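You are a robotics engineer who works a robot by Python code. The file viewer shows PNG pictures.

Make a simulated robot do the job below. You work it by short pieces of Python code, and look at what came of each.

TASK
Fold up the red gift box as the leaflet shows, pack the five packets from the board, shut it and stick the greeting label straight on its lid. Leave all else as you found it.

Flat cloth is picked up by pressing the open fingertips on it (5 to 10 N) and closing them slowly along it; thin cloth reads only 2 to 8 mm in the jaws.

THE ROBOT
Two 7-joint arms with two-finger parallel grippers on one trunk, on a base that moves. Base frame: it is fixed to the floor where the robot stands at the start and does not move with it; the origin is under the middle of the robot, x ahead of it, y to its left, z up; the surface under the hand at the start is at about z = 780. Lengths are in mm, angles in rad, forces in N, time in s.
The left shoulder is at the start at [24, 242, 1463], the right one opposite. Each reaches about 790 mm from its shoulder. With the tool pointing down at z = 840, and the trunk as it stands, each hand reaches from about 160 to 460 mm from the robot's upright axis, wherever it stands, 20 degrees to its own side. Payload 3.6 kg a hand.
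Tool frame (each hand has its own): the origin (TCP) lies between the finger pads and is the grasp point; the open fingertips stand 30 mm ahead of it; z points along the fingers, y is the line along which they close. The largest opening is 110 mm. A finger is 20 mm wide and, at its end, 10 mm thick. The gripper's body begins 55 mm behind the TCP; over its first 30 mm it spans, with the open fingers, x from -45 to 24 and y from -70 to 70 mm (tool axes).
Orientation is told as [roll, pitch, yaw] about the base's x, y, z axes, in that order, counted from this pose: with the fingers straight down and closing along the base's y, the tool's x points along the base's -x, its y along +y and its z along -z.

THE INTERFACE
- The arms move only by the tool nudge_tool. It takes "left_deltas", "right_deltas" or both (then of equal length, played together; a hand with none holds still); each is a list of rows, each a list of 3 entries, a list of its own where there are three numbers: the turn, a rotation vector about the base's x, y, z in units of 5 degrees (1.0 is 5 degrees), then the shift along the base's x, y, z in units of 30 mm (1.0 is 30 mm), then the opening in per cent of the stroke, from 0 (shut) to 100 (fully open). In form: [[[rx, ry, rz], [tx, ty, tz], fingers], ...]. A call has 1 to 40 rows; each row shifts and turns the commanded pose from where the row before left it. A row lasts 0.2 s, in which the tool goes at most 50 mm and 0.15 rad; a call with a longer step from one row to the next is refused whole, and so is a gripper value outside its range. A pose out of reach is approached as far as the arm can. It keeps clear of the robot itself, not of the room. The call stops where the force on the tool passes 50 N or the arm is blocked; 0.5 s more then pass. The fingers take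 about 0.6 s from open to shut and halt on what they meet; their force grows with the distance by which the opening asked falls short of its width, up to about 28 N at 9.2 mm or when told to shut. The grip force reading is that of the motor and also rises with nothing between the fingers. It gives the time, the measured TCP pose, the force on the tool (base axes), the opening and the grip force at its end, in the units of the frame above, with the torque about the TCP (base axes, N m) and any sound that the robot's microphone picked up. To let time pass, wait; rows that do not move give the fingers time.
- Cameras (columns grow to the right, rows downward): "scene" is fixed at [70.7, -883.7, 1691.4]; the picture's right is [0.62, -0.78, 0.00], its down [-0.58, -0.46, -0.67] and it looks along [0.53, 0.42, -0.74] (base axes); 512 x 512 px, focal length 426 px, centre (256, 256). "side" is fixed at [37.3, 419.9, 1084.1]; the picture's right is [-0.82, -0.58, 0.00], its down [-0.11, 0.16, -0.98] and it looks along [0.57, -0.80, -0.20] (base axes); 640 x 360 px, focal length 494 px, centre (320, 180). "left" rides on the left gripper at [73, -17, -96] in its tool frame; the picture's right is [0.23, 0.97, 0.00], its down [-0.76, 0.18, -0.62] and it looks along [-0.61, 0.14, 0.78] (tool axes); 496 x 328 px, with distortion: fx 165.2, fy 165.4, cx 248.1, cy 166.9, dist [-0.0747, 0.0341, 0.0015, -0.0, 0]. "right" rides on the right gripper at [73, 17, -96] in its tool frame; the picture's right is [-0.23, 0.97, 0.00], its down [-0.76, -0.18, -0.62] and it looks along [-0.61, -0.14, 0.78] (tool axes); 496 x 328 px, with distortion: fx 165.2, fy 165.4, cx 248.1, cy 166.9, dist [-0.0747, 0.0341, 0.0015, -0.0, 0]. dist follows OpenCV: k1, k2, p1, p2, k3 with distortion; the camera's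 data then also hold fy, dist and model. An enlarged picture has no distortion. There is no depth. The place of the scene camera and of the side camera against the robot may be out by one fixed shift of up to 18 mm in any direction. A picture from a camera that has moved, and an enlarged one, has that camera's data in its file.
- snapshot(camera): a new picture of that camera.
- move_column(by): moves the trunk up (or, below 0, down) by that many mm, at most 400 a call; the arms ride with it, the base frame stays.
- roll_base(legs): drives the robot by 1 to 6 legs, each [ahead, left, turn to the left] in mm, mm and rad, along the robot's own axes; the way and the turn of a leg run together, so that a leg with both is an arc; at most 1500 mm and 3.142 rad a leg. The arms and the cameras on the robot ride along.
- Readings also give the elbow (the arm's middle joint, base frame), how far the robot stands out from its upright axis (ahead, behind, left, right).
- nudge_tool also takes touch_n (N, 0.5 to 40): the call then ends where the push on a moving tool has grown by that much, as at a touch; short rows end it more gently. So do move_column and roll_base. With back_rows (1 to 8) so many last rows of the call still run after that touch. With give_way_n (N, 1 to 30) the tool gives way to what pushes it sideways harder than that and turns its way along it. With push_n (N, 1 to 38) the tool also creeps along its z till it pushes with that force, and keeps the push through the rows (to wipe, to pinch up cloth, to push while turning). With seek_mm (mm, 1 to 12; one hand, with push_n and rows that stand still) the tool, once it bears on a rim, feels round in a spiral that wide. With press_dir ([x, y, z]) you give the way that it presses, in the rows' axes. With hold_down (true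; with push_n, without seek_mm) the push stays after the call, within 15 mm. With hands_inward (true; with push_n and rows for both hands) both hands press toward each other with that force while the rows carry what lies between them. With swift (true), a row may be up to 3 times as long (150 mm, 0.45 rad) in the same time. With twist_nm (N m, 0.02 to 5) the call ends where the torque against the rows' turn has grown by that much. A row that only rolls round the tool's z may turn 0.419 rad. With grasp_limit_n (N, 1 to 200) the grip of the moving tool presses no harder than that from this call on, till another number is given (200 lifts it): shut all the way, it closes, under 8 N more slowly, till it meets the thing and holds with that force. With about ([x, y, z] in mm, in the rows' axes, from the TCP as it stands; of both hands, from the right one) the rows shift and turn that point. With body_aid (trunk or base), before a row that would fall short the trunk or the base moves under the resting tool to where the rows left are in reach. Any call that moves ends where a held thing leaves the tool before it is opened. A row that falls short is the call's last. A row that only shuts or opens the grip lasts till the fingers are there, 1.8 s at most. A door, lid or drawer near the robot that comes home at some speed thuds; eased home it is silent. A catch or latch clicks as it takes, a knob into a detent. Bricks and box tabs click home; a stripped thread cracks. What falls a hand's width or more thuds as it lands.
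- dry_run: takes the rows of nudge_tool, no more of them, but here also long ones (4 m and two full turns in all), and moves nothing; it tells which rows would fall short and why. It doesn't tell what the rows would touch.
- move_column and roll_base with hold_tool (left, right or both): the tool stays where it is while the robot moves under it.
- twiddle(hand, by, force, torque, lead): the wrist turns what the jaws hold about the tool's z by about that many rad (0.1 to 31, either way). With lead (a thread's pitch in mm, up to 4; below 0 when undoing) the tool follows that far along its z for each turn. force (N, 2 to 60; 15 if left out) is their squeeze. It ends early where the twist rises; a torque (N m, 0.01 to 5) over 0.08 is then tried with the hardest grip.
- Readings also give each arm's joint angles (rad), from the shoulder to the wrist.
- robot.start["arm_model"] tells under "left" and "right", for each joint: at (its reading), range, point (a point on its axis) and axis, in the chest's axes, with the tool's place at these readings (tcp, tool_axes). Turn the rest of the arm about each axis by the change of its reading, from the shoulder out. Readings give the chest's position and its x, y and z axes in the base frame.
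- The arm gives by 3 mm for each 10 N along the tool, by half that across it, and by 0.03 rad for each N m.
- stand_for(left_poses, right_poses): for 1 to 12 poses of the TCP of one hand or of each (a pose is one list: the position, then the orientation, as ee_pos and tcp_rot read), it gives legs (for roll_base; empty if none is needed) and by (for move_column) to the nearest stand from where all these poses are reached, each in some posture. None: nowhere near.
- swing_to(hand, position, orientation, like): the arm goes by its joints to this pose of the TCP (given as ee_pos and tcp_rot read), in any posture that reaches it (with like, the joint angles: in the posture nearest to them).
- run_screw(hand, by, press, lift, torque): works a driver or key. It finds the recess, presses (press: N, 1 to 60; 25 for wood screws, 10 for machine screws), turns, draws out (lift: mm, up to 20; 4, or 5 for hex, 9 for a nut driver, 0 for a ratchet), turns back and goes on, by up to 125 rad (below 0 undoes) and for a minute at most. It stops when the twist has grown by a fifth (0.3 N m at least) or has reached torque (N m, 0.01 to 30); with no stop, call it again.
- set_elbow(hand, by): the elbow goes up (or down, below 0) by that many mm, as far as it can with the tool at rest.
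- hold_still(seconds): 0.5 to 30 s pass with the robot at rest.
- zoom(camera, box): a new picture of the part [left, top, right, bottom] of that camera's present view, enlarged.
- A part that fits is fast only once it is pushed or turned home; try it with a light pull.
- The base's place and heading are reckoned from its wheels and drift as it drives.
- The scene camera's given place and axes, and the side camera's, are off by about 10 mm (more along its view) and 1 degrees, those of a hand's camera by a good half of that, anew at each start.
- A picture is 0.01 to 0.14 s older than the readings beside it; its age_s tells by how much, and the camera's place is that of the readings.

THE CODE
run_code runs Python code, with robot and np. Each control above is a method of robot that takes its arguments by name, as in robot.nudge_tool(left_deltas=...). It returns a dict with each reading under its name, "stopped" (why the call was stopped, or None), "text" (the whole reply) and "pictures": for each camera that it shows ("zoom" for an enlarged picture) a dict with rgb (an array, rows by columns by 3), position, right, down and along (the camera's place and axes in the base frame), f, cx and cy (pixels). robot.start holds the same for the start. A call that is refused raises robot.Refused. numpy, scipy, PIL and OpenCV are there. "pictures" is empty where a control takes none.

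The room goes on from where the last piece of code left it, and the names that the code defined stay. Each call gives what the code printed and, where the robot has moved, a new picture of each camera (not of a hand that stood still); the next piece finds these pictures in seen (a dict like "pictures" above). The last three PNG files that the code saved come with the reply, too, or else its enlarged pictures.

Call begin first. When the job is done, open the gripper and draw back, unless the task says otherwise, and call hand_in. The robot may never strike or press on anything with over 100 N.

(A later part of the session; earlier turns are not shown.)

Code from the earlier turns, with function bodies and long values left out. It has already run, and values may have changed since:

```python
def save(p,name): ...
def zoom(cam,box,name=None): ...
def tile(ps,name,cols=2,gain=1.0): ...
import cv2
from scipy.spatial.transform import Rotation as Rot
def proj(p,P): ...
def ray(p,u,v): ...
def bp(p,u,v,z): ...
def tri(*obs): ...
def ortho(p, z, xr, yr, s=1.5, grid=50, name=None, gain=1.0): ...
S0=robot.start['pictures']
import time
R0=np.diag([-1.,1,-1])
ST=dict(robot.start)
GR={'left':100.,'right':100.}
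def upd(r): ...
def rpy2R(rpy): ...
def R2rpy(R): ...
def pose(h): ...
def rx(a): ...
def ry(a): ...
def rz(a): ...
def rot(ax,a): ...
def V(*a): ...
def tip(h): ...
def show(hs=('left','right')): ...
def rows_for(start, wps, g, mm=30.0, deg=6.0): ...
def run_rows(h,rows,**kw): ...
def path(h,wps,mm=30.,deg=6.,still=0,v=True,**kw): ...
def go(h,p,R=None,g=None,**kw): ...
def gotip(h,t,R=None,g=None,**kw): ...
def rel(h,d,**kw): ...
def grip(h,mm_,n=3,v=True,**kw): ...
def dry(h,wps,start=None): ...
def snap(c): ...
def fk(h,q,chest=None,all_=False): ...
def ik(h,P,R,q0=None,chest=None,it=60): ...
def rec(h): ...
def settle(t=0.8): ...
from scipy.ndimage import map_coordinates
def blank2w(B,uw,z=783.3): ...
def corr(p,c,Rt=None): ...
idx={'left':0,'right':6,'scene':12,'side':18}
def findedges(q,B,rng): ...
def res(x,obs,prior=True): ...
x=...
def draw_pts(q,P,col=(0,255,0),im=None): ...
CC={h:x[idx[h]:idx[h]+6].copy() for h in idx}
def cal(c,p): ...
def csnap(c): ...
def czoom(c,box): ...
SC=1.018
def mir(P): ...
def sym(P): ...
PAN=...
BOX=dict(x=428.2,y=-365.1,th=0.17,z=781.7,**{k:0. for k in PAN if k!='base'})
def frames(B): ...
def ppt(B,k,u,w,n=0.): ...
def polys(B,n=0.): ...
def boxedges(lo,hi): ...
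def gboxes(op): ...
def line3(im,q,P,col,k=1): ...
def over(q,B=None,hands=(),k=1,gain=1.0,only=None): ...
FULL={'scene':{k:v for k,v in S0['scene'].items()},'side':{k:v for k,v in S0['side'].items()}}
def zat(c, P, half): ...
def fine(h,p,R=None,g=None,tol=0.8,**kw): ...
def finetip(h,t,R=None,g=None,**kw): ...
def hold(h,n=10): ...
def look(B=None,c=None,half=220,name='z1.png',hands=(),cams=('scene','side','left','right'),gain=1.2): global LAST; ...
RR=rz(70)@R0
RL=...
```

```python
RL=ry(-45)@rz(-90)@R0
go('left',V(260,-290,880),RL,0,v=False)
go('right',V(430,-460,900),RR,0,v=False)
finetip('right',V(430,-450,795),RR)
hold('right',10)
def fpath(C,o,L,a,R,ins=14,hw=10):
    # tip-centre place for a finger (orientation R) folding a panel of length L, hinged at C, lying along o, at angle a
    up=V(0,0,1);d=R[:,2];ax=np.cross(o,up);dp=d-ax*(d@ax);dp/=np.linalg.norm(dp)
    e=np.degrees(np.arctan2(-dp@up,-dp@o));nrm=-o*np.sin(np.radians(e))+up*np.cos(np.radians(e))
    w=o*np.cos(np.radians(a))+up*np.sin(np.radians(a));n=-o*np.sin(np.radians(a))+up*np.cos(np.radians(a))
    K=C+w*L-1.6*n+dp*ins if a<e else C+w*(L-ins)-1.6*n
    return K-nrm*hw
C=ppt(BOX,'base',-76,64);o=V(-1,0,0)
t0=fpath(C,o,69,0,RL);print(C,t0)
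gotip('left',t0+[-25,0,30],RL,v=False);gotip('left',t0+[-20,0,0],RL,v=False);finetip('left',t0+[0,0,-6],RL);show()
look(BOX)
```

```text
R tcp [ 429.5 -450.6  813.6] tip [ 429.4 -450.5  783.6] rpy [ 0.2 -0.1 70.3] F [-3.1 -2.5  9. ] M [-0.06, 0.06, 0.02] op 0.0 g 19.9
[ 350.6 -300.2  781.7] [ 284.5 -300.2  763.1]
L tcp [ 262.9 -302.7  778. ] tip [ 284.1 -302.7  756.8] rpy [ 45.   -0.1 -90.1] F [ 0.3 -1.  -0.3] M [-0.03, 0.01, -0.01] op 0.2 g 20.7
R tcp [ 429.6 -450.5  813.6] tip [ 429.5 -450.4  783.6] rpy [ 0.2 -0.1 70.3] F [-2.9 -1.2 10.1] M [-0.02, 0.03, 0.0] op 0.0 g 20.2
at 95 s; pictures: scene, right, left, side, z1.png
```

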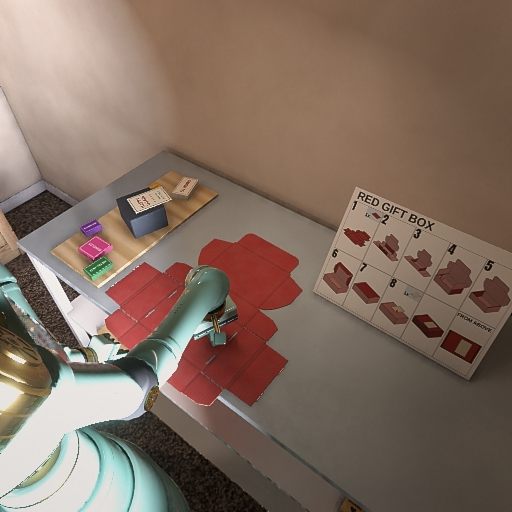

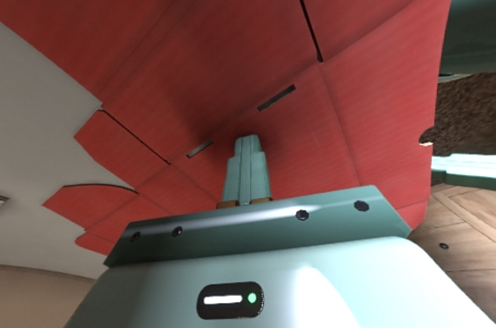

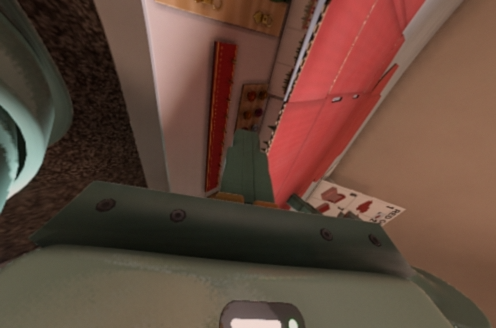

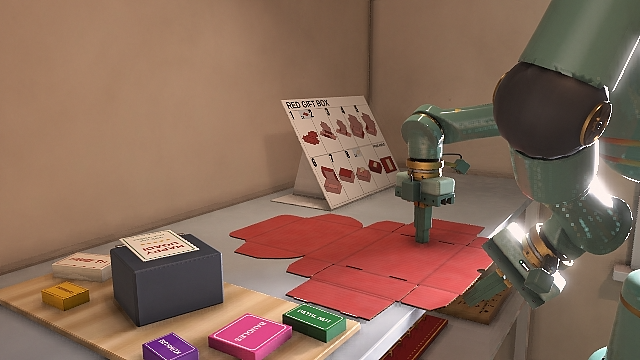

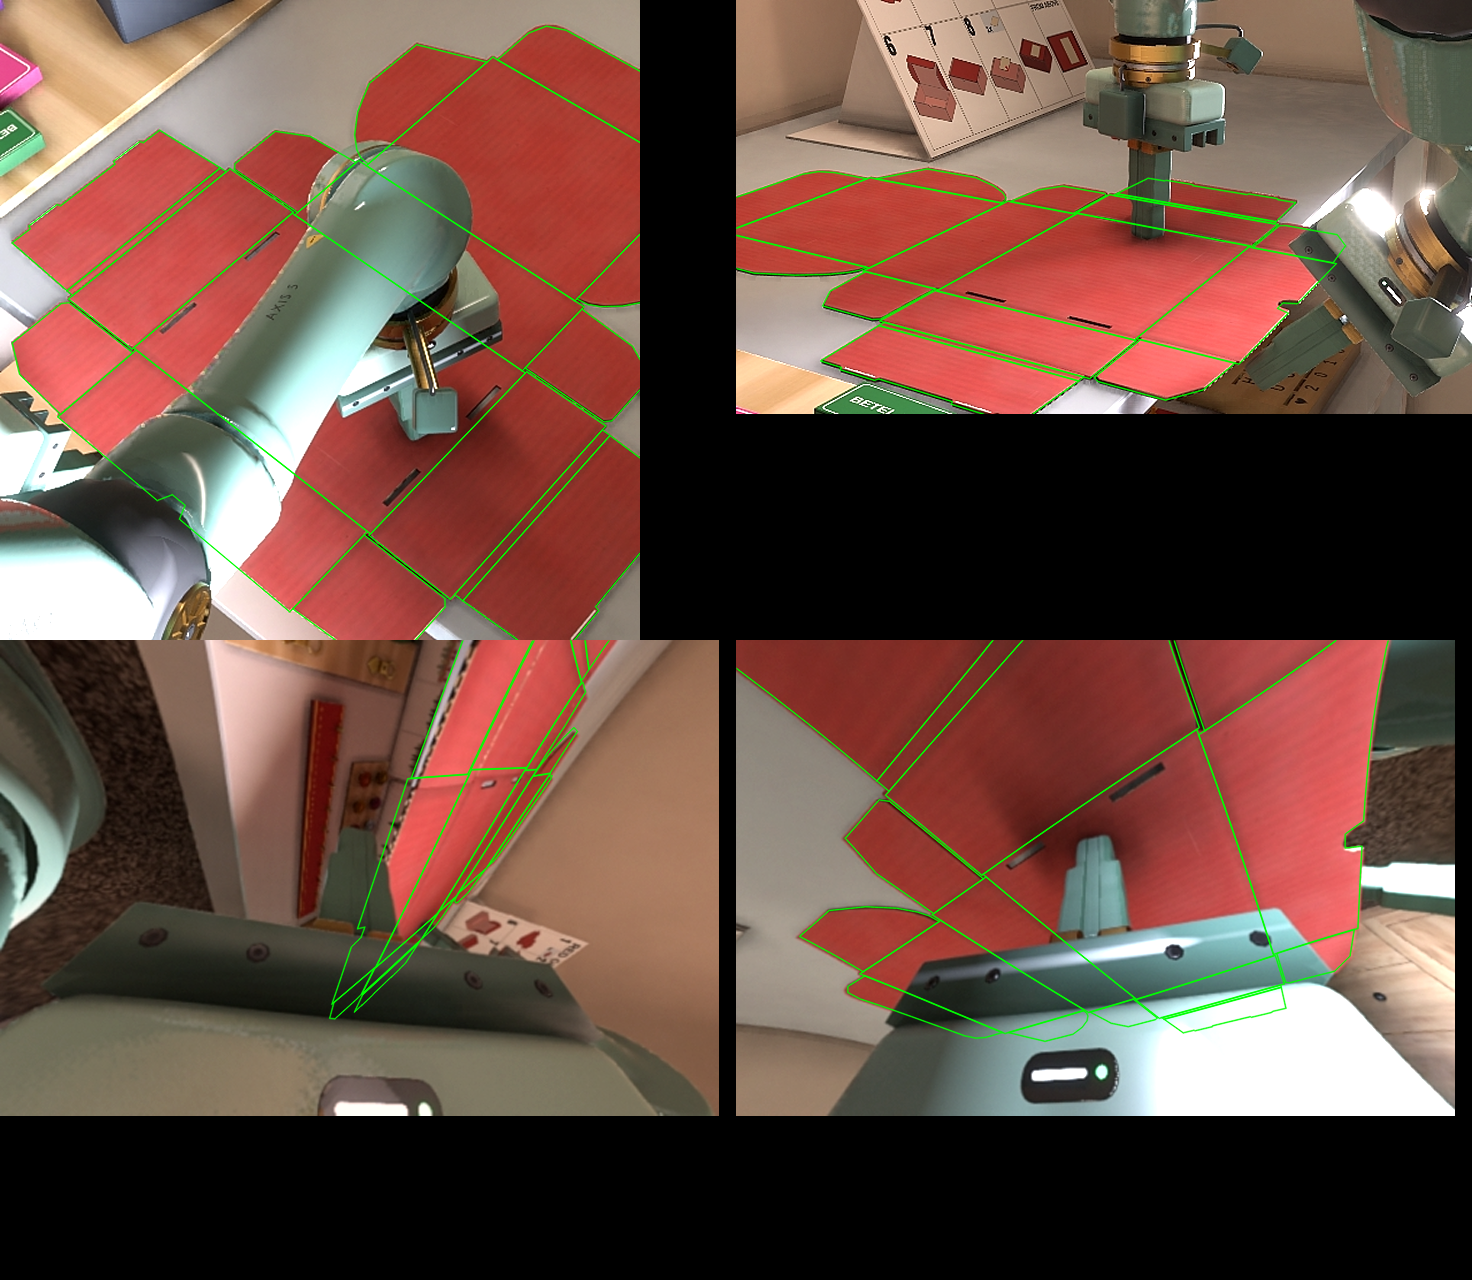

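```python
def Fm(h): return np.array(ST[h+'_force'])
for a_ in (5,12,20,30,45,60):
    gotip('left',fpath(C,o,69,a_,RL),RL,mm=5,still=5,v=False)
    print(a_,tip('left'),Fm('left'),Fm('right'),ST['stopped'])
    if np.linalg.norm(Fm('left'))>12: break
BOX['F']=a_
look(BOX)
```

```text
5 [ 286.7 -299.1  767.5] [ 0.4 -1.2 -0.8] [-0.6 -0.6  9.9] None
12 [ 285.5 -300.4  777.9] [-2.5  0.7 -2.8] [-0.9 -0.3  8.8] None
20 [ 287.5 -298.4  787.4] [-0.6 -0.6 -2.6] [-2.1 -0.6 11. ] None
30 [ 291.4 -300.5  795.4] [-3.4  3.5 -3.2] [ 2.5 -1.1 10.1] None
45 [ 303.4 -298.9  815.5] [-4.3  4.1 -1.8] [ 4.4 -1.6 10.1] None
60 [ 314.7 -300.9  820.9] [-4.6  4.6 -1.2] [ 4.3 -2.4  8.9] None
at 105 s; pictures: scene, left, side, z1.png
```

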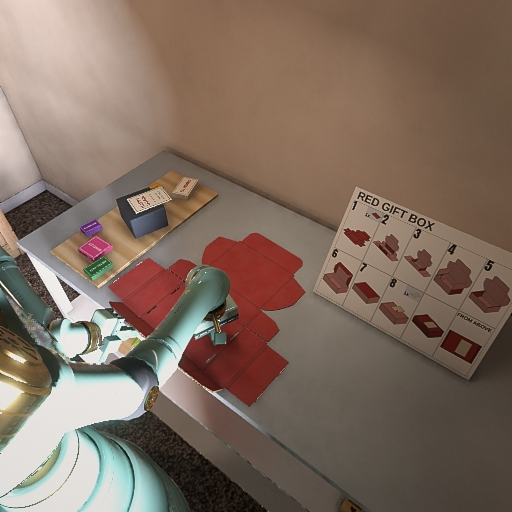

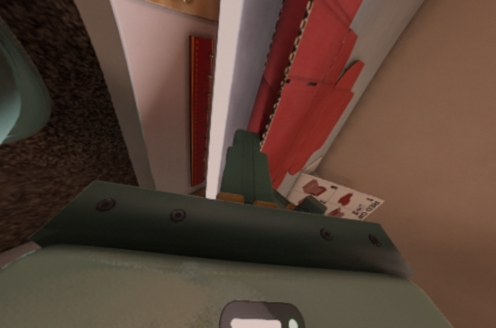

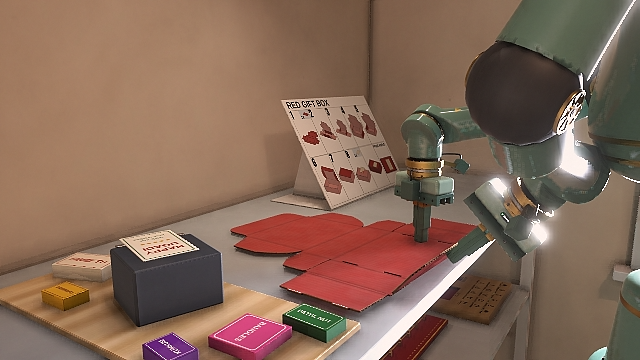

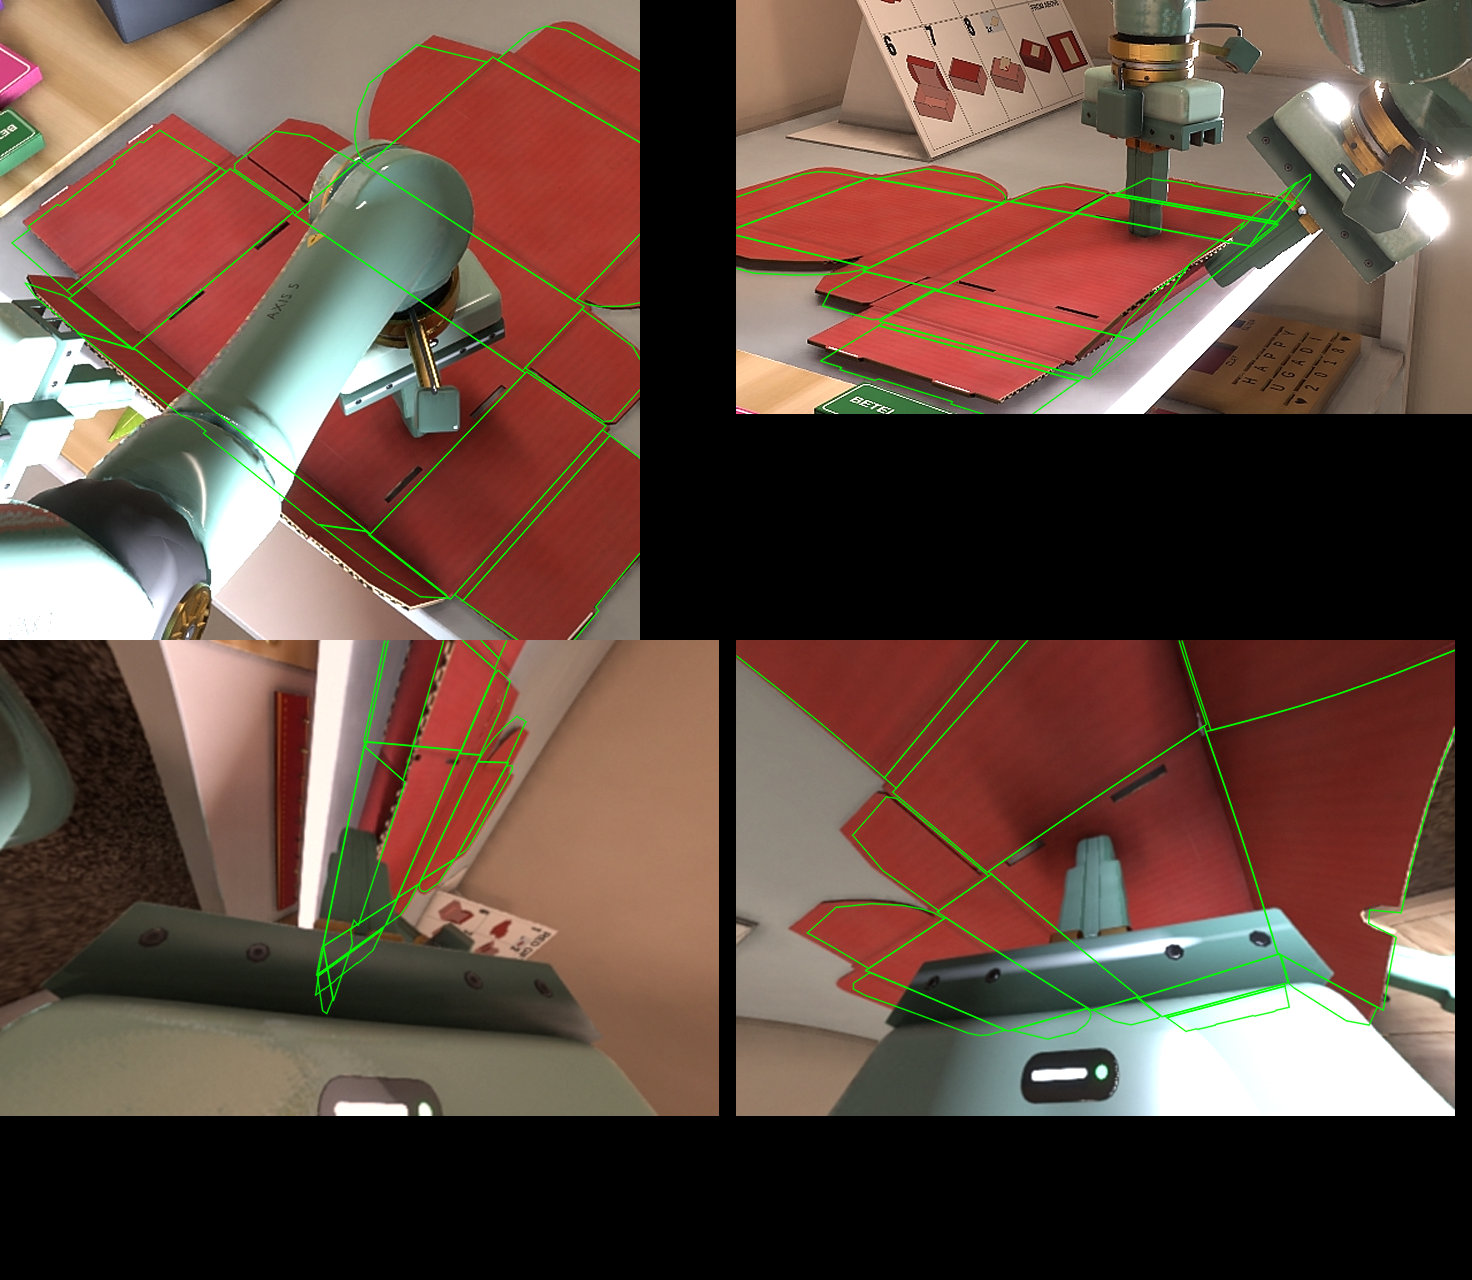

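```python
CMD={h:pose(h) for h in('left','right')}
def sync(h,k=1.0):
    p,R=pose(h);pc,Rc=CMD[h]
    CMD[h]=(pc+k*(p-pc),Rot.from_rotvec(k*Rot.from_matrix(R@Rc.T).as_rotvec()).as_matrix()@Rc)
def post(h,r):
    p,R=pose(h);pc,Rc=CMD[h]
    short=any(h+' hand' in l and ('reach' in l or 'short' in l) for l in r['text'].split('\n'))
    if r['stopped'] or short:
        sync(h)
        if short: print('SHORT',[l for l in r['text'].split('\n') if 'reach' in l or 'short' in l])
    elif np.linalg.norm(p-pc)>8: print('note: off by',p-pc); 
    elif np.linalg.norm(Fm(h))<2: sync(h,0.25)
    for l in r['text'].split('\n'):
        if any(w in l.lower() for w in('sound','click','heard','thud','micro','crack')): print('>>',l)
def path(h,wps,mm=25.,deg=6.,still=0,v=True,**kw):
    wps=[(w[0],w[1] if w[1] is not None else CMD[h][1],*w[2:]) for w in wps]
    rows,g=rows_for(CMD[h],wps,GR[h],mm,deg);GR[h]=g
    rows+= [[[0,0,0],[0,0,0],float(g)]]*still
    r=run_rows(h,rows,**kw);CMD[h]=(np.array(wps[-1][0],float),wps[-1][1]);post(h,r)
    if v: show(h)
    return r
def gotip(h,t,R=None,g=None,**kw):
    if R is None: R=CMD[h][1]
    return go(h,np.array(t,float)-30*R[:,2],R,g,**kw)
def tippath(h,wps,**kw): return path(h,[(np.array(w[0],float)-30*w[1][:,2],*w[1:]) for w in wps],**kw)
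def rel(h,d,**kw): return go(h,CMD[h][0]+np.array(d,float),None,**kw)
def ctip(h): return CMD[h][0]+30*CMD[h][1][:,2]
def fine(h,p,R=None,g=None,tol=0.9,**kw):
    if R is None: R=CMD[h][1]
    go(h,p,R,g,v=False,still=3,**kw)
    for i in range(3):
        if np.linalg.norm(pose(h)[0]-p)<tol: break
        sync(h,0.4);go(h,p,R,v=False,still=3)
def finetip(h,t,R=None,g=None,**kw):
    if R is None: R=CMD[h][1]
    fine(h,np.array(t,float)-30*R[:,2],R,g,**kw)
def hold(h,n=10,d=25):
    rel(h,[0,0,-d],touch_n=2,mm=3,v=False)
    r=upd(robot.nudge_tool(**{h+'_deltas':[[[0,0,0],[0,0,0],GR[h]]]*8},push_n=n,hold_down=True,press_dir=[0,0,-1]));sync(h);show(h);return r
def show(hs=('left','right')):
    if isinstance(hs,str): hs=[hs]
    for h in hs:
        print(h[0].upper(),'tip',tip(h),'rpy',np.degrees(ST[h+'_tcp_rot']),'F',np.array(ST[h+'_force']),'M',ST[h+'_moment'],'op',ST[h+'_opening'],'g',ST[h+'_grip_force'],('STOP: '+ST['stopped'][:70]) if ST.get('stopped') else '')
def dry(h,wps):
    rows,g=rows_for(CMD[h],wps,GR[h],1e9,170)
    return robot.dry_run(**{h+'_deltas':rows})['text']
def drytip(h,wps): return dry(h,[(np.array(w[0],float)-30*w[1][:,2],*w[1:]) for w in wps])
gotip('left',V(265,-300,790),RL,mm=5,still=4)
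look(BOX)
```

```text
L tip [ 266.7 -301.3  791.5] rpy [ 45.3   0.1 -90.4] F [-0.2 -0.3  0.1] M [-0.02, 0.03, -0.01] op 0.2 g 20.8
at 109 s; pictures: scene, left, side, z1.png
```

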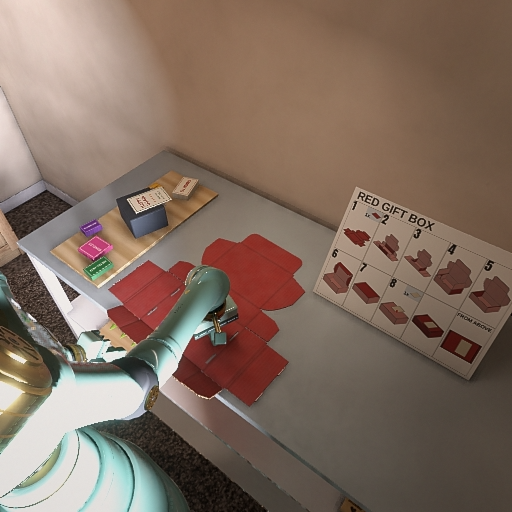

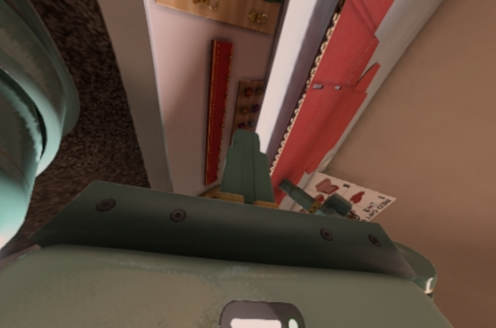

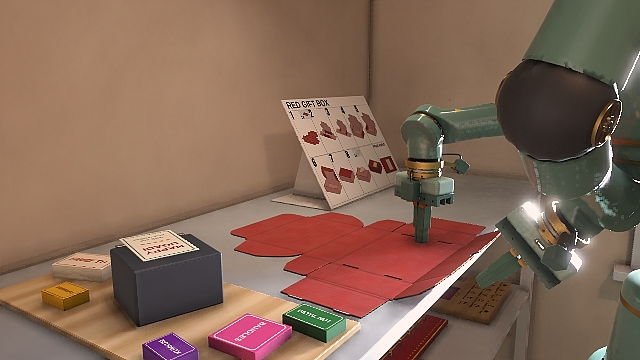

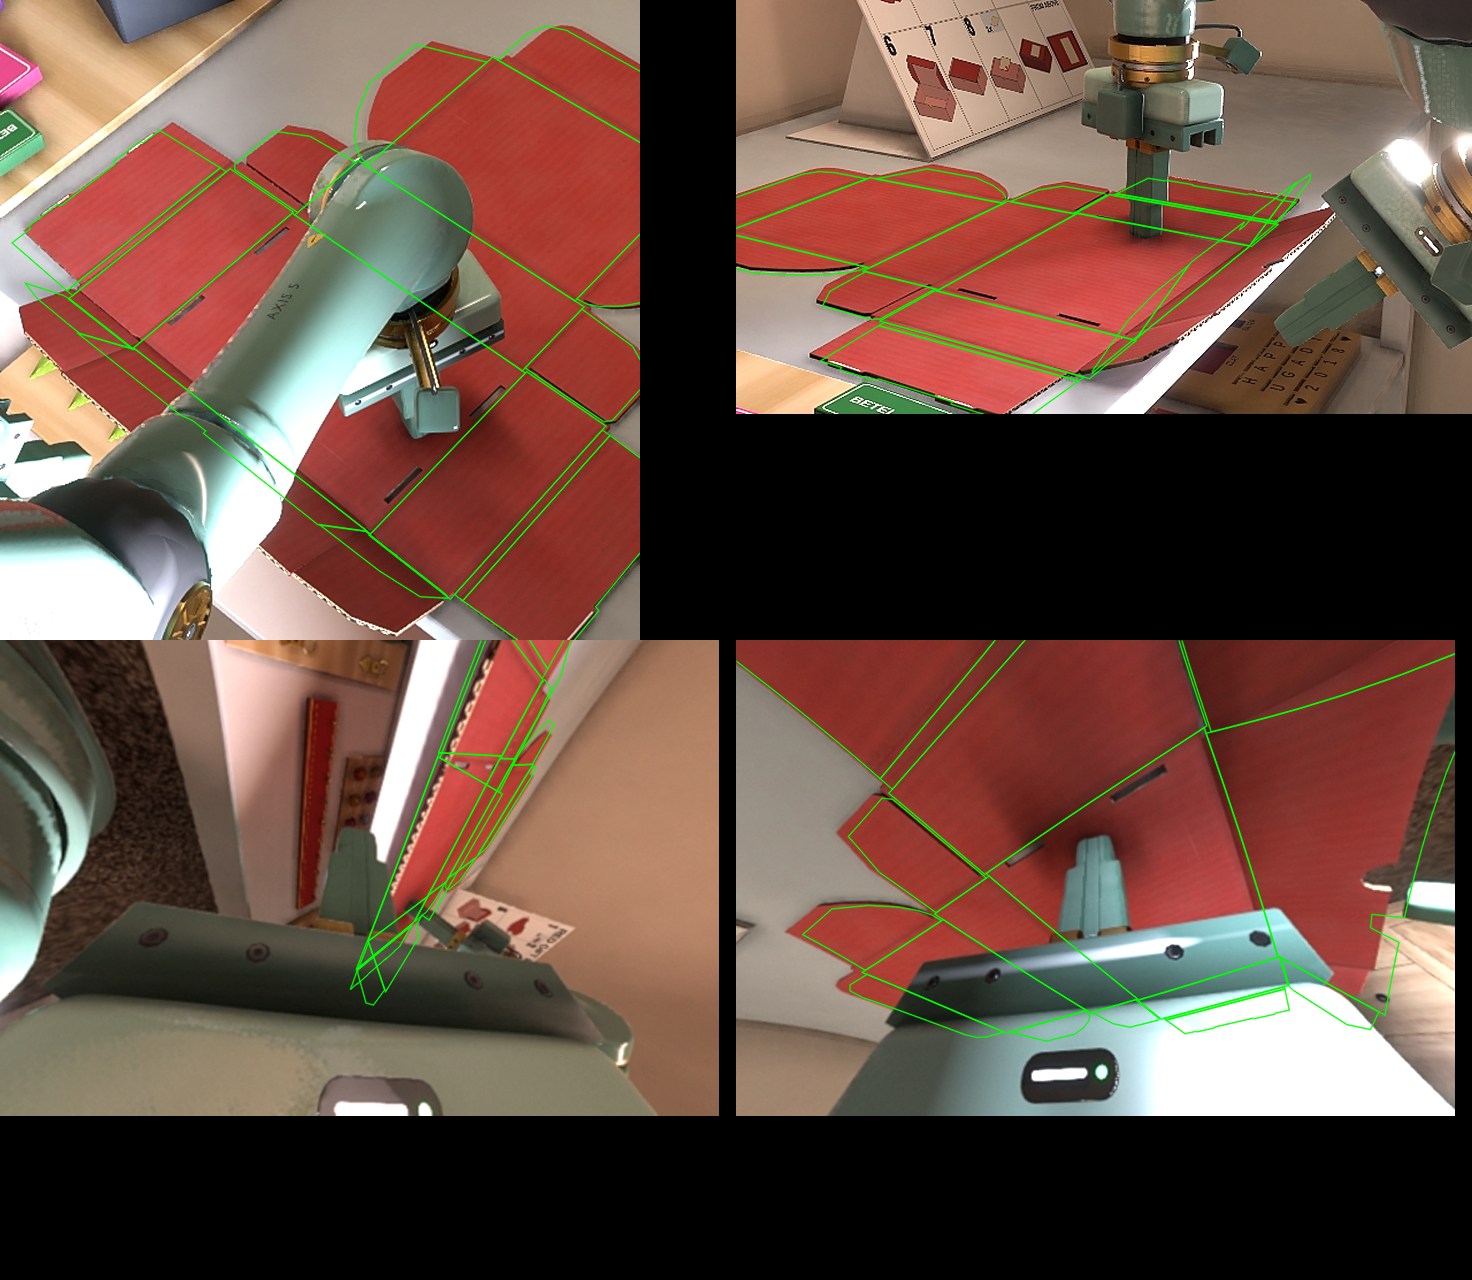

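```python
from scipy.spatial import ConvexHull
from scipy.optimize import minimize
HULL={k:ConvexHull(np.array(PAN[k][3])*SC).equations for k in PAN}
SAM={}
for k in PAN:
    P=np.array(PAN[k][3],float)*SC;S_=[];T_=[]
    for a_,b_ in zip(P,np.roll(P,-1,0)):
        L=np.linalg.norm(b_-a_)
        if L<9: continue
        t=(b_-a_)/L
        for s in np.linspace(3,L-3,max(2,int(L/6))): S_.append([*(a_+t*s),0]);T_.append([*t,0])
    SAM[k]=(np.array(S_),np.array(T_))
for su in(1,-1):
    for sw in(1,-1):
        S_=np.array([[su*u*SC,sw*w*SC,1.5] for u in(28,34,40,46,52) for w in (103.7,108)]);SAM['base']=(np.vstack([SAM['base'][0],S_]),np.vstack([SAM['base'][1],np.tile([1,0,0],(10,1))]))
def samples(B):
    Fm_=frames(B);P=np.vstack([SAM[k][0]@Fm_[k][0].T+Fm_[k][1] for k in PAN]);T=np.vstack([SAM[k][1]@Fm_[k][0].T for k in PAN]);return P,T,Fm_
OWN=np.concatenate([[k]*len(SAM[k][0]) for k in PAN])
def visible(q,P,Fm_):
    o=np.array(q['position']);vis=np.ones(len(P),bool)
    for k,(R,t) in Fm_.items():
        ol=R.T@(o-t);Pl=(P-t)@R;d=ol-Pl
        with np.errstate(all='ignore'): s=-Pl[:,2]/d[:,2]
        X=Pl[:,:2]+d[:,:2]*s[:,None];ins=((X@HULL[k][:,:2].T+HULL[k][:,2])<-1).all(1)
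        vis&=~(ins&(s>0)&(s<1)&(np.abs(Pl[:,2])>2.2))
    return vis
def prep(q,sig):
    im=q['rgb'].astype(np.float32);l=np.log(cv2.GaussianBlur(im,(0,0),sig)+12)
    red=((im[...,0]>1.7*im[...,1])&(im[...,0]>1.7*im[...,2])&(im[...,0]>25)).astype(np.float32)
    near=cv2.dilate(red,np.ones((int(2*sig+3),)*2));teal=cv2.dilate((im[...,1]>im[...,0]+3).astype(np.float32),np.ones((int(3*sig+3),)*2))
    w=near*(1-teal)
    gx=cv2.Sobel(l,-1,1,0,ksize=3)/8*sig;gy=cv2.Sobel(l,-1,0,1,ksize=3)/8*sig
    return ((gx*gx).sum(2)*w,(gx*gy).sum(2)*w,(gy*gy).sum(2)*w)
def score(B,qs,pre,vis=None):
    P,T,Fm_=samples(B);S=0
    for j,(q,(A,Bm,Cm)) in enumerate(zip(qs,pre)):
        v=visible(q,P,Fm_) if vis is None else vis[j]
        a=proj(q,P[v]);b=proj(q,P[v]+T[v]);t=b-a;L=np.linalg.norm(t,axis=1)+1e-9;nx=-t[:,1]/L;ny=t[:,0]/L
        a=np.nan_to_num(a,nan=-9);c=[a[:,1]-.5,a[:,0]-.5];f=lambda I:map_coordinates(I,c,order=1)
        A_,B_,C_=f(A),f(Bm),f(Cm);g=A_*nx*nx+2*B_*nx*ny+C_*ny*ny;g=np.sqrt(np.maximum(0,2*g-(A_+C_)))
        S+=np.nansum(g/(g+0.12))
    return S
def fit(keys,qs=None,scan=None,B=None,sigs=(4,2,1.2),v=True):
    B=dict(BOX if B is None else B);qs=list(LAST.values()) if qs is None else qs
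    if isinstance(keys,str): keys=keys.split()
    for si,sig in enumerate(sigs):
        pre=[prep(q,sig*(0.6 if 'dist' in q else 1)) for q in qs]
        if si==0 and scan:
            for k,(lo,hi) in scan.items():
                vs=np.arange(lo,hi+.1,2.);B[k]=float(vs[np.argmax([score({**B,k:a},qs,pre) for a in vs])])
        P,T,Fm_=samples(B);vis=[visible(q,P,Fm_) for q in qs]
        sc=np.array([0.4 if k in('th','pitch','roll') else 1. for k in keys])*sig/2
        x0=np.array([B[k] for k in keys],float)
        f=lambda y:-score({**B,**dict(zip(keys,x0+y*sc))},qs,pre,vis)
        r=minimize(f,np.zeros(len(keys)),method='L-BFGS-B',options=dict(eps=0.15,maxiter=25),bounds=[(-6,6)]*len(keys))
        B.update(dict(zip(keys,map(float,x0+r.x*sc))))
    if v: print({k:round(B[k],1) for k in keys},round(-r.fun))
    return B
def redraw(B=None,name='z1.png',hands=(),gain=1.2,only=None):
    tile([over(LAST[k],B,hands,k={'scene':1.25,'side':1.15}.get(k,1.45),gain=gain,only=only) for k in LAST],name)
t=time.time();BOX.update(x=432,th=-2.5,y=-365)
BOX=fit('x y th F',scan={'F':(10,60)});print(time.time()-t);redraw(BOX)
```

```text
{'x': 434.1, 'y': -367.3, 'th': -1.5, 'F': 27.1} 1180
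5.507077217102051
at 109 s; pictures: z1.png
```

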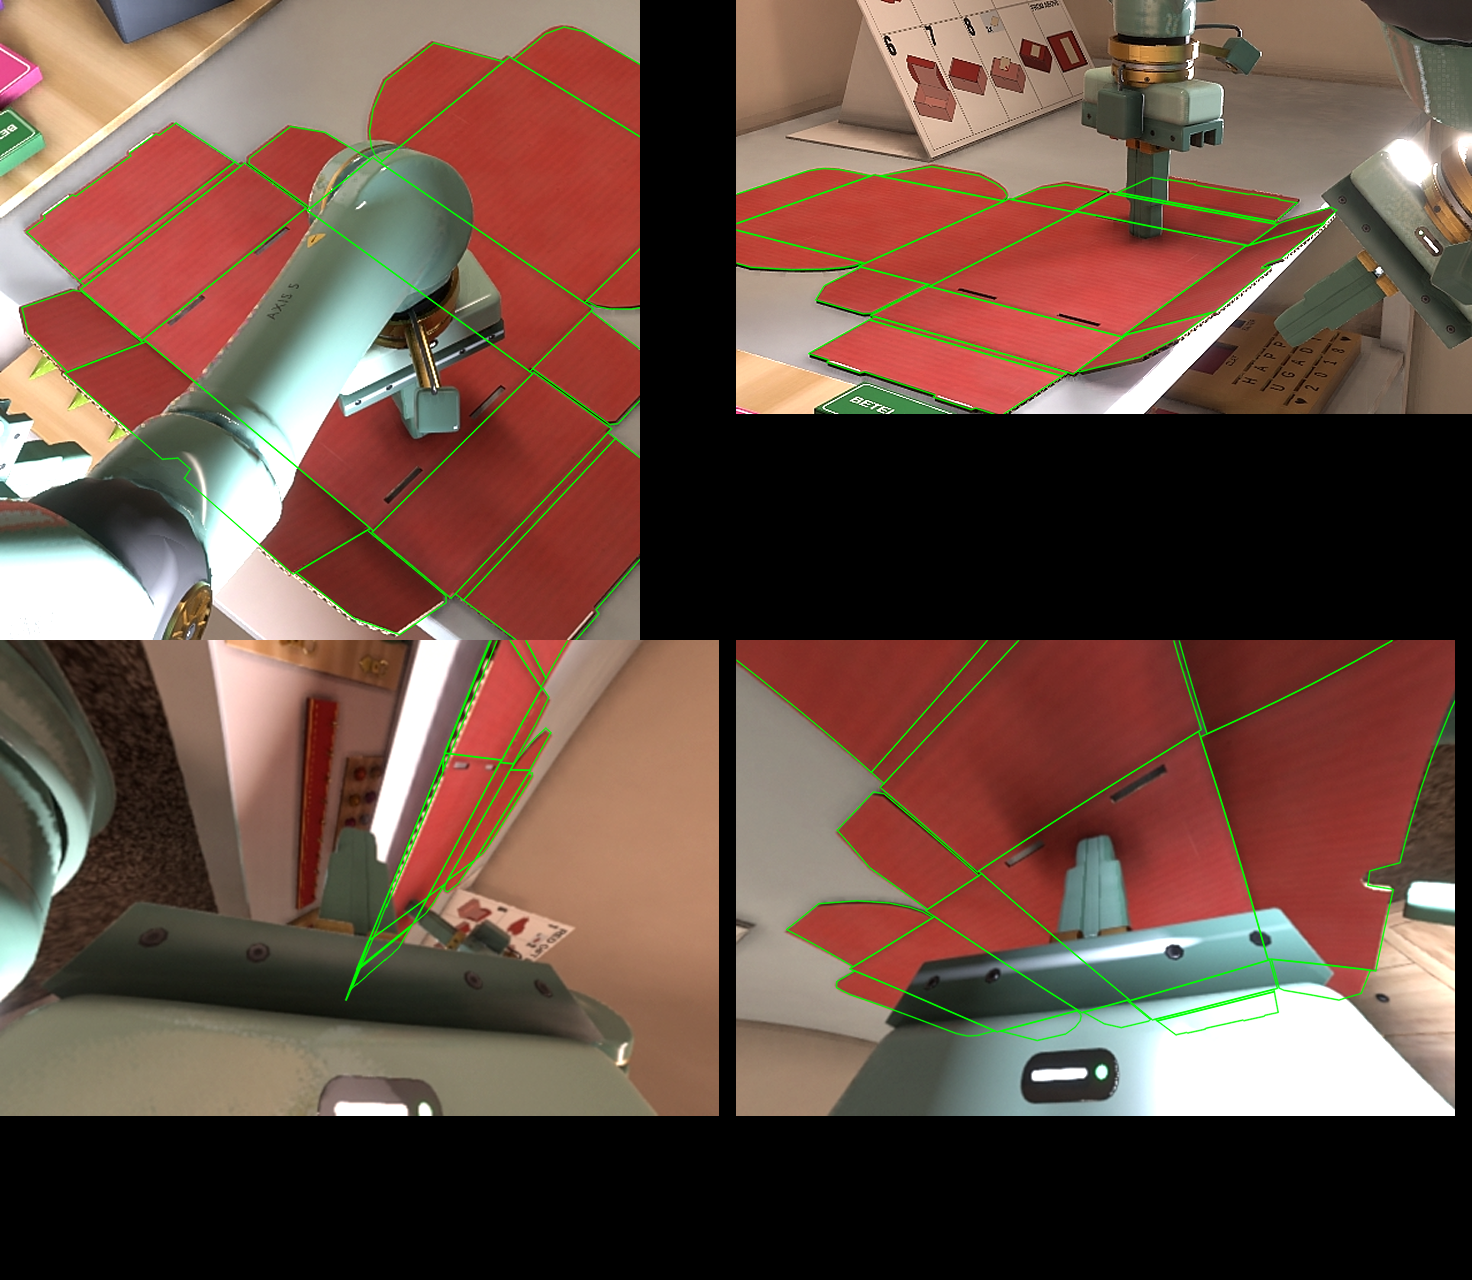

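```python
sync('right');rel('right',[0,0,60],v=False);go('right',V(400,-640,920),RR,v=False)
def wallpose(B,k,a,w=0,r=33,flip=False,u=0):
    # tool pose gripping panel k (at fold angle a) from its free edge; tip r mm from the crease
    B2={**B,k:a};R,t=frames(B2)[k];par,hp,ax,poly=PAN[k];ax=V(*ax,0);out=np.cross(V(0,0,1),ax)
    c=V(*hp,0)*SC+(V(0,w,0) if abs(ax[1])>0 else V(u,0,0))
    z=-(R@out);y=R[:,2]*(-1 if flip else 1);Rt=np.stack([np.cross(y,z),y,z],1)
    return R@(c+out*r)+t,Rt
t_,R_=wallpose(BOX,'F',45,w=35);print(t_,np.degrees(R2rpy(R_)))
print(drytip('left',[(t_-45*R_[:,2],R_),(t_,R_)]+[wallpose(BOX,'F',a,w=35) for a in(70,90,110,130)]))
gotip('left',t_-50*R_[:,2],R_,55,still=3,v=False)
finetip('left',t_,R_,mm=10);show('left')
look(BOX,hands=['left'],half=150,c=t_)
```

```text
[ 334.4 -329.8  805. ] [ 45.   -0.  -91.5]
left hand would fall short: row 6 (row 6: the arm is stretched; short by 15.0 mm and 0.227 rad; the last pose is in reach with the trunk moved by -150.0 mm; with body_aid the robot looks for a place from which the rows are in reach)
L tip [ 334.6 -330.   806.3] rpy [ 45.    0.  -91.5] F [-0.4  0.1 -0.1] M [0.01, 0.01, 0.0] op 60.5 g 0.0
at 118 s; pictures: scene, right, left, side, z1.png
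```

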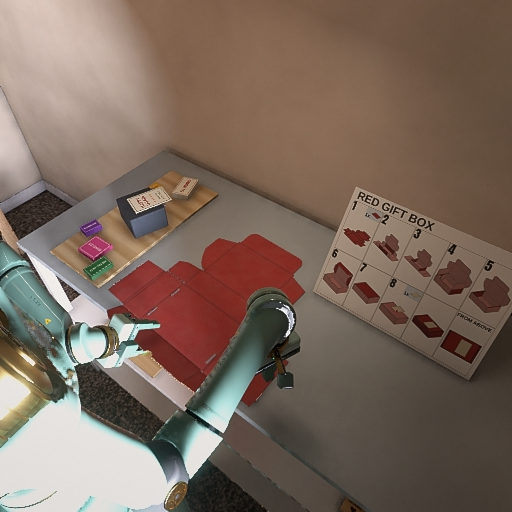

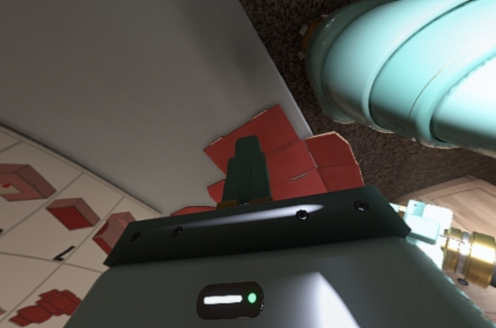

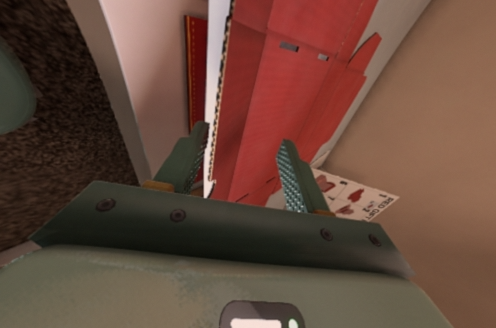

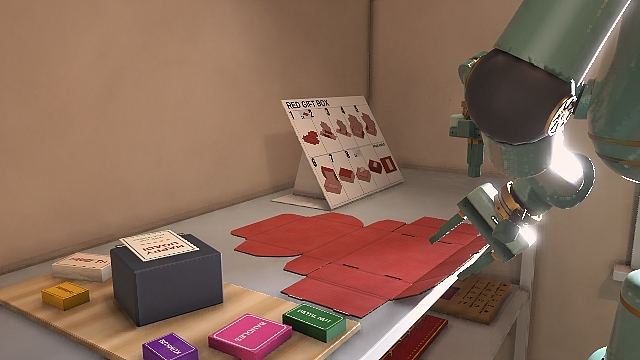

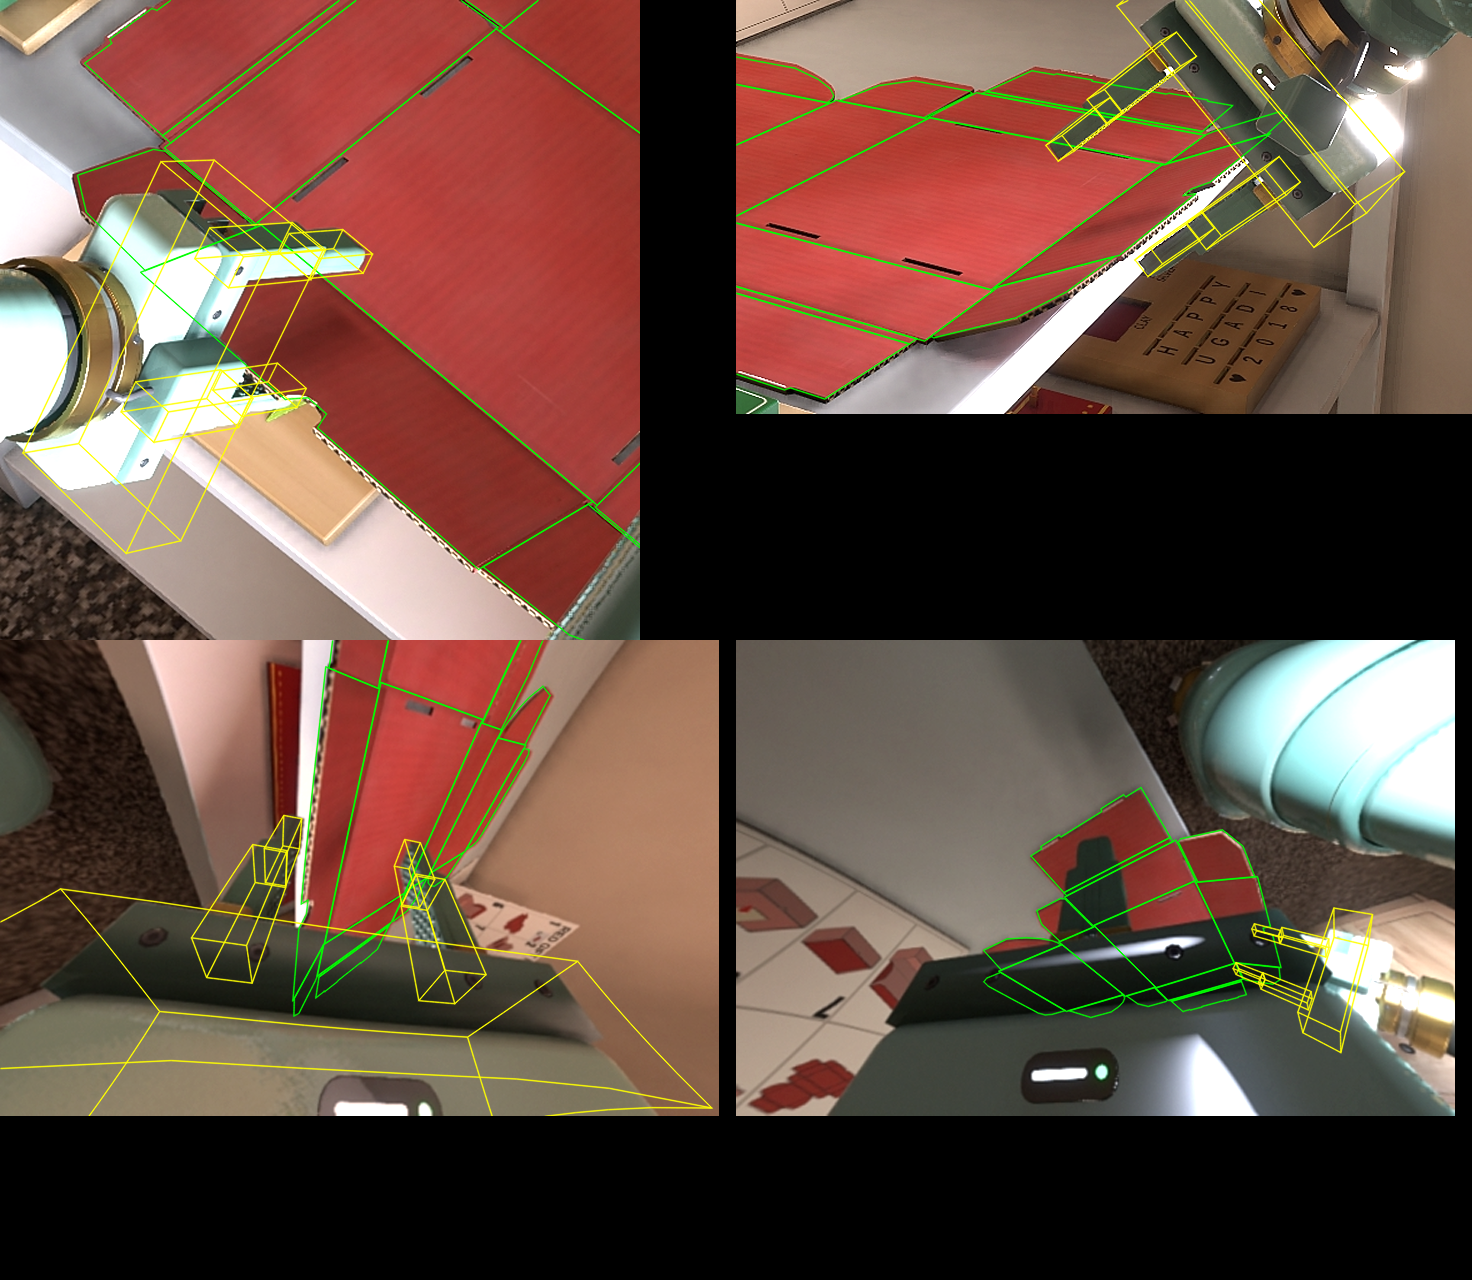

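```python
for g in (40,20,8): grip('left',g,n=2,v=False)
grip('left',0,n=3)
def Mabout(h,C): return np.array(ST[h+'_moment'])+np.cross((pose(h)[0]-C)/1000,Fm(h))
C=ppt(BOX,'base',-76,35)
a0=45
for a_ in (60,75,90,105,115):
    tippath('left',[wallpose(BOX,'F',a,w=35) for a in np.linspace(a0,a_,4)[1:]],still=5,v=False);a0=a_
    print(a_,Fm('left'),Mabout('left',C).round(2).tolist(),ST['left_opening'],ST['stopped'])
    if np.linalg.norm(Fm('left'))>15: break
BOX['F']=a_;look(BOX)
```

```text
L tip [ 335.6 -329.8  807.8] rpy [ 46.2   0.1 -91.4] F [ 2.3 -0.1  5.5] M [0.06, -0.53, 0.11] op 2.8 g 18.6 
60 [-1.   2.5  8.7] [-0.22, -0.38, -0.05] 3.3 None
75 [ 0.9  2.7 11.8] [-0.13, -0.38, -0.03] 3.5 None
90 [ 3.9  2.3 15.9] [-0.25, -0.34, 0.03] 3.2 None
at 127 s; pictures: scene, left, side, z1.png
```

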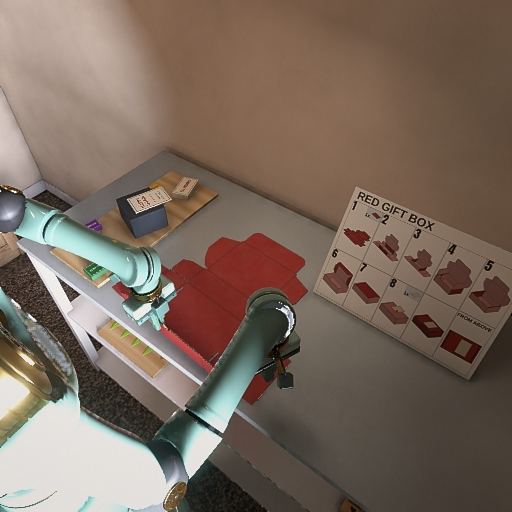

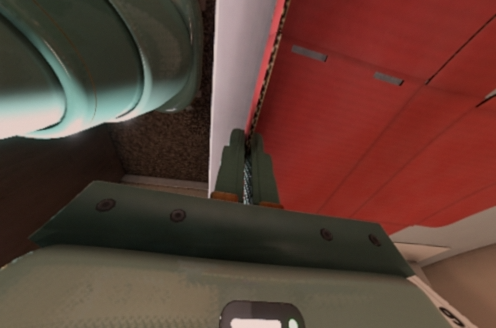

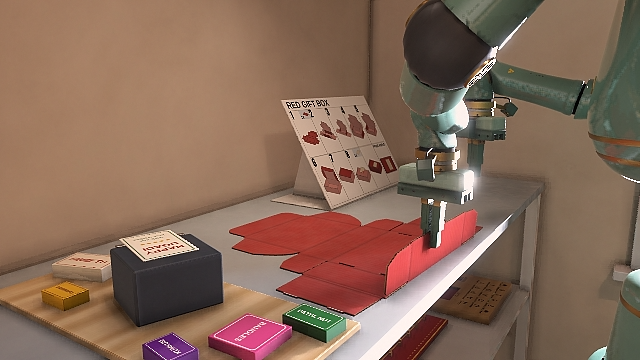

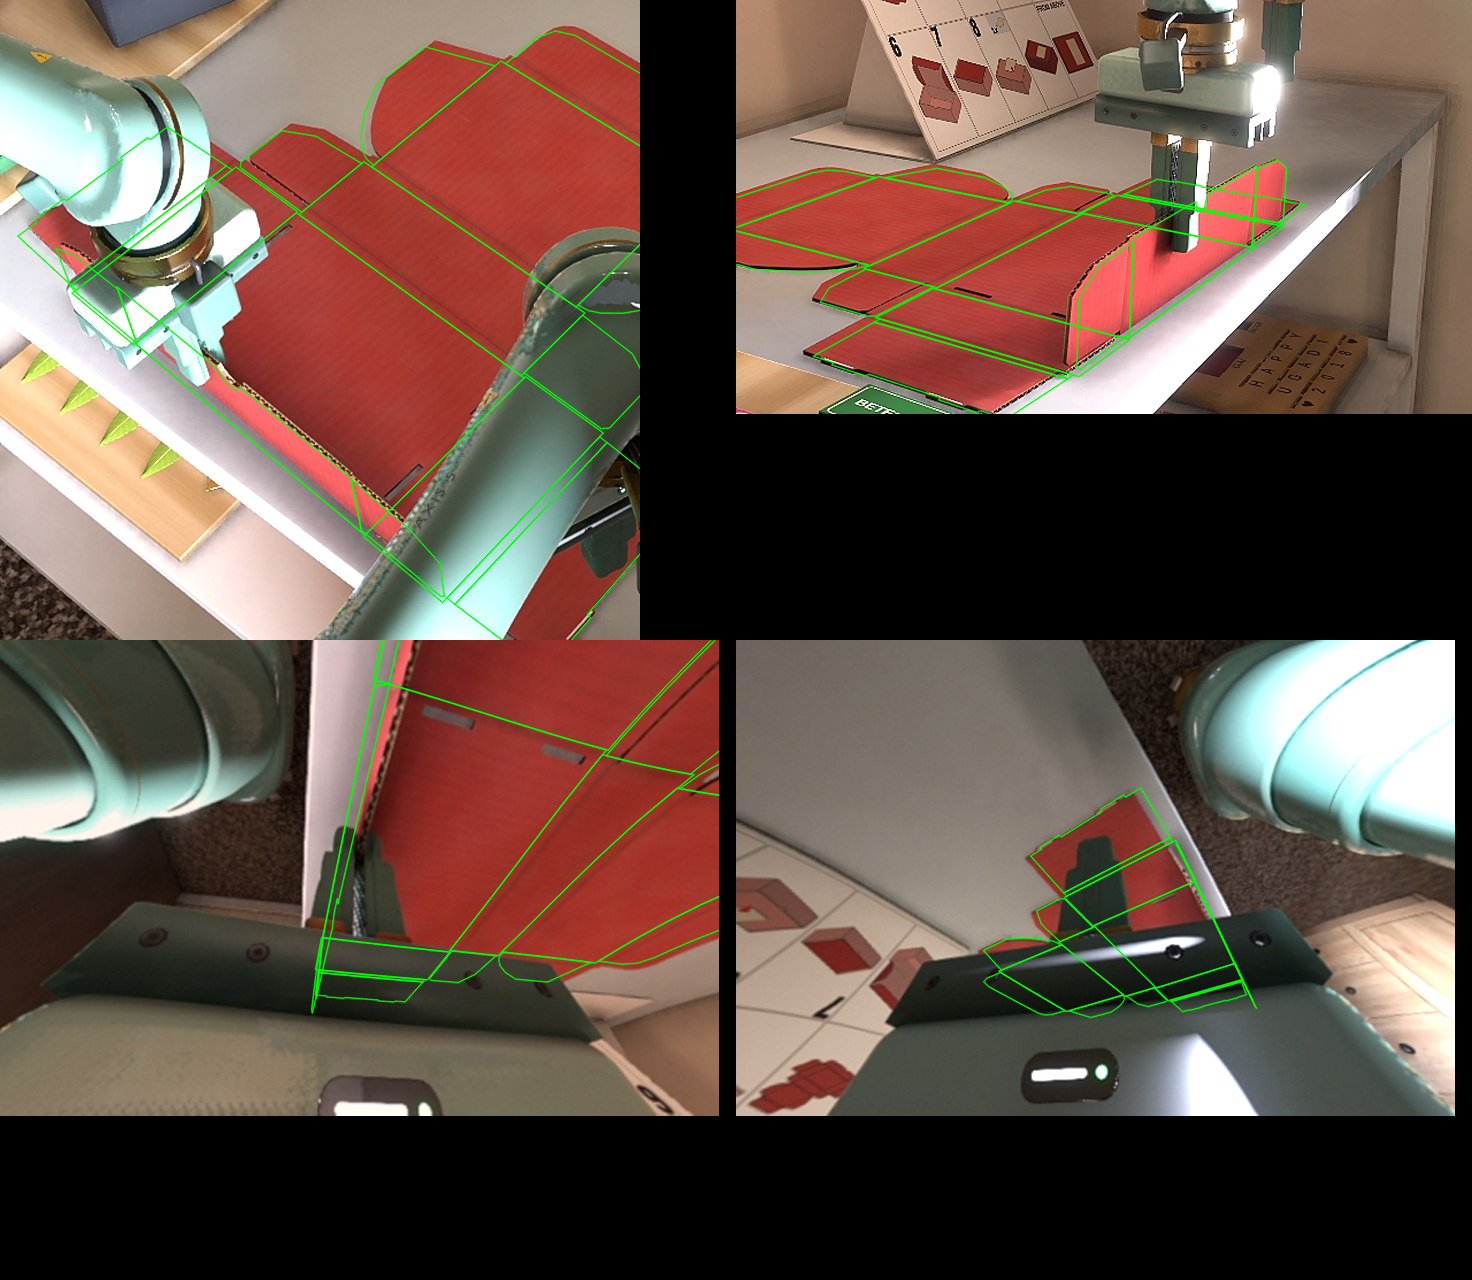

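```python
off=V(0,0,3.)
t_,R_=wallpose(BOX,'F',90,w=35);gotip('left',t_+off,R_,still=5)
a0=90
for a_ in (100,110,120):
    off=off+[-6,0,0.5+0.2*(Fm('left')[2]-4)]
    tippath('left',[(wallpose(BOX,'F',a,w=35)[0]+off,wallpose(BOX,'F',a,w=35)[1]) for a in np.linspace(a0,a_,4)[1:]],still=5,v=False);a0=a_
    print(a_,off,Fm('left'),Mabout('left',C+off*[1,1,0]).round(2).tolist(),ST['left_opening'],ST['stopped'])
    if np.linalg.norm(Fm('left'))>15: break
BOX['F']=a_-5;BOX['x']+=5+off[0];look(BOX);BOX=fit('x y th F');redraw(BOX)
```

```text
L tip [ 361.5 -330.5  820.3] rpy [  1.   -0.1 -91.2] F [4.  0.3 9. ] M [-0.09, -0.49, 0.04] op 3.0 g 18.9 
100 [-6.   0.   4.5] [2.  1.  7.6] [-0.11, -0.25, -0.0] 2.6 None
110 [-12.    0.    5.7] [1.6 0.2 6.4] [-0.01, -0.2, -0.03] 2.6 None
120 [-18.    0.    6.7] [1.1 0.9 2.2] [-0.18, -0.18, 0.06] 2.6 None
{'x': 413.1, 'y': -366.5, 'th': -2.0, 'F': 118.0} 791
at 133 s; pictures: scene, left, side, z1.png
```

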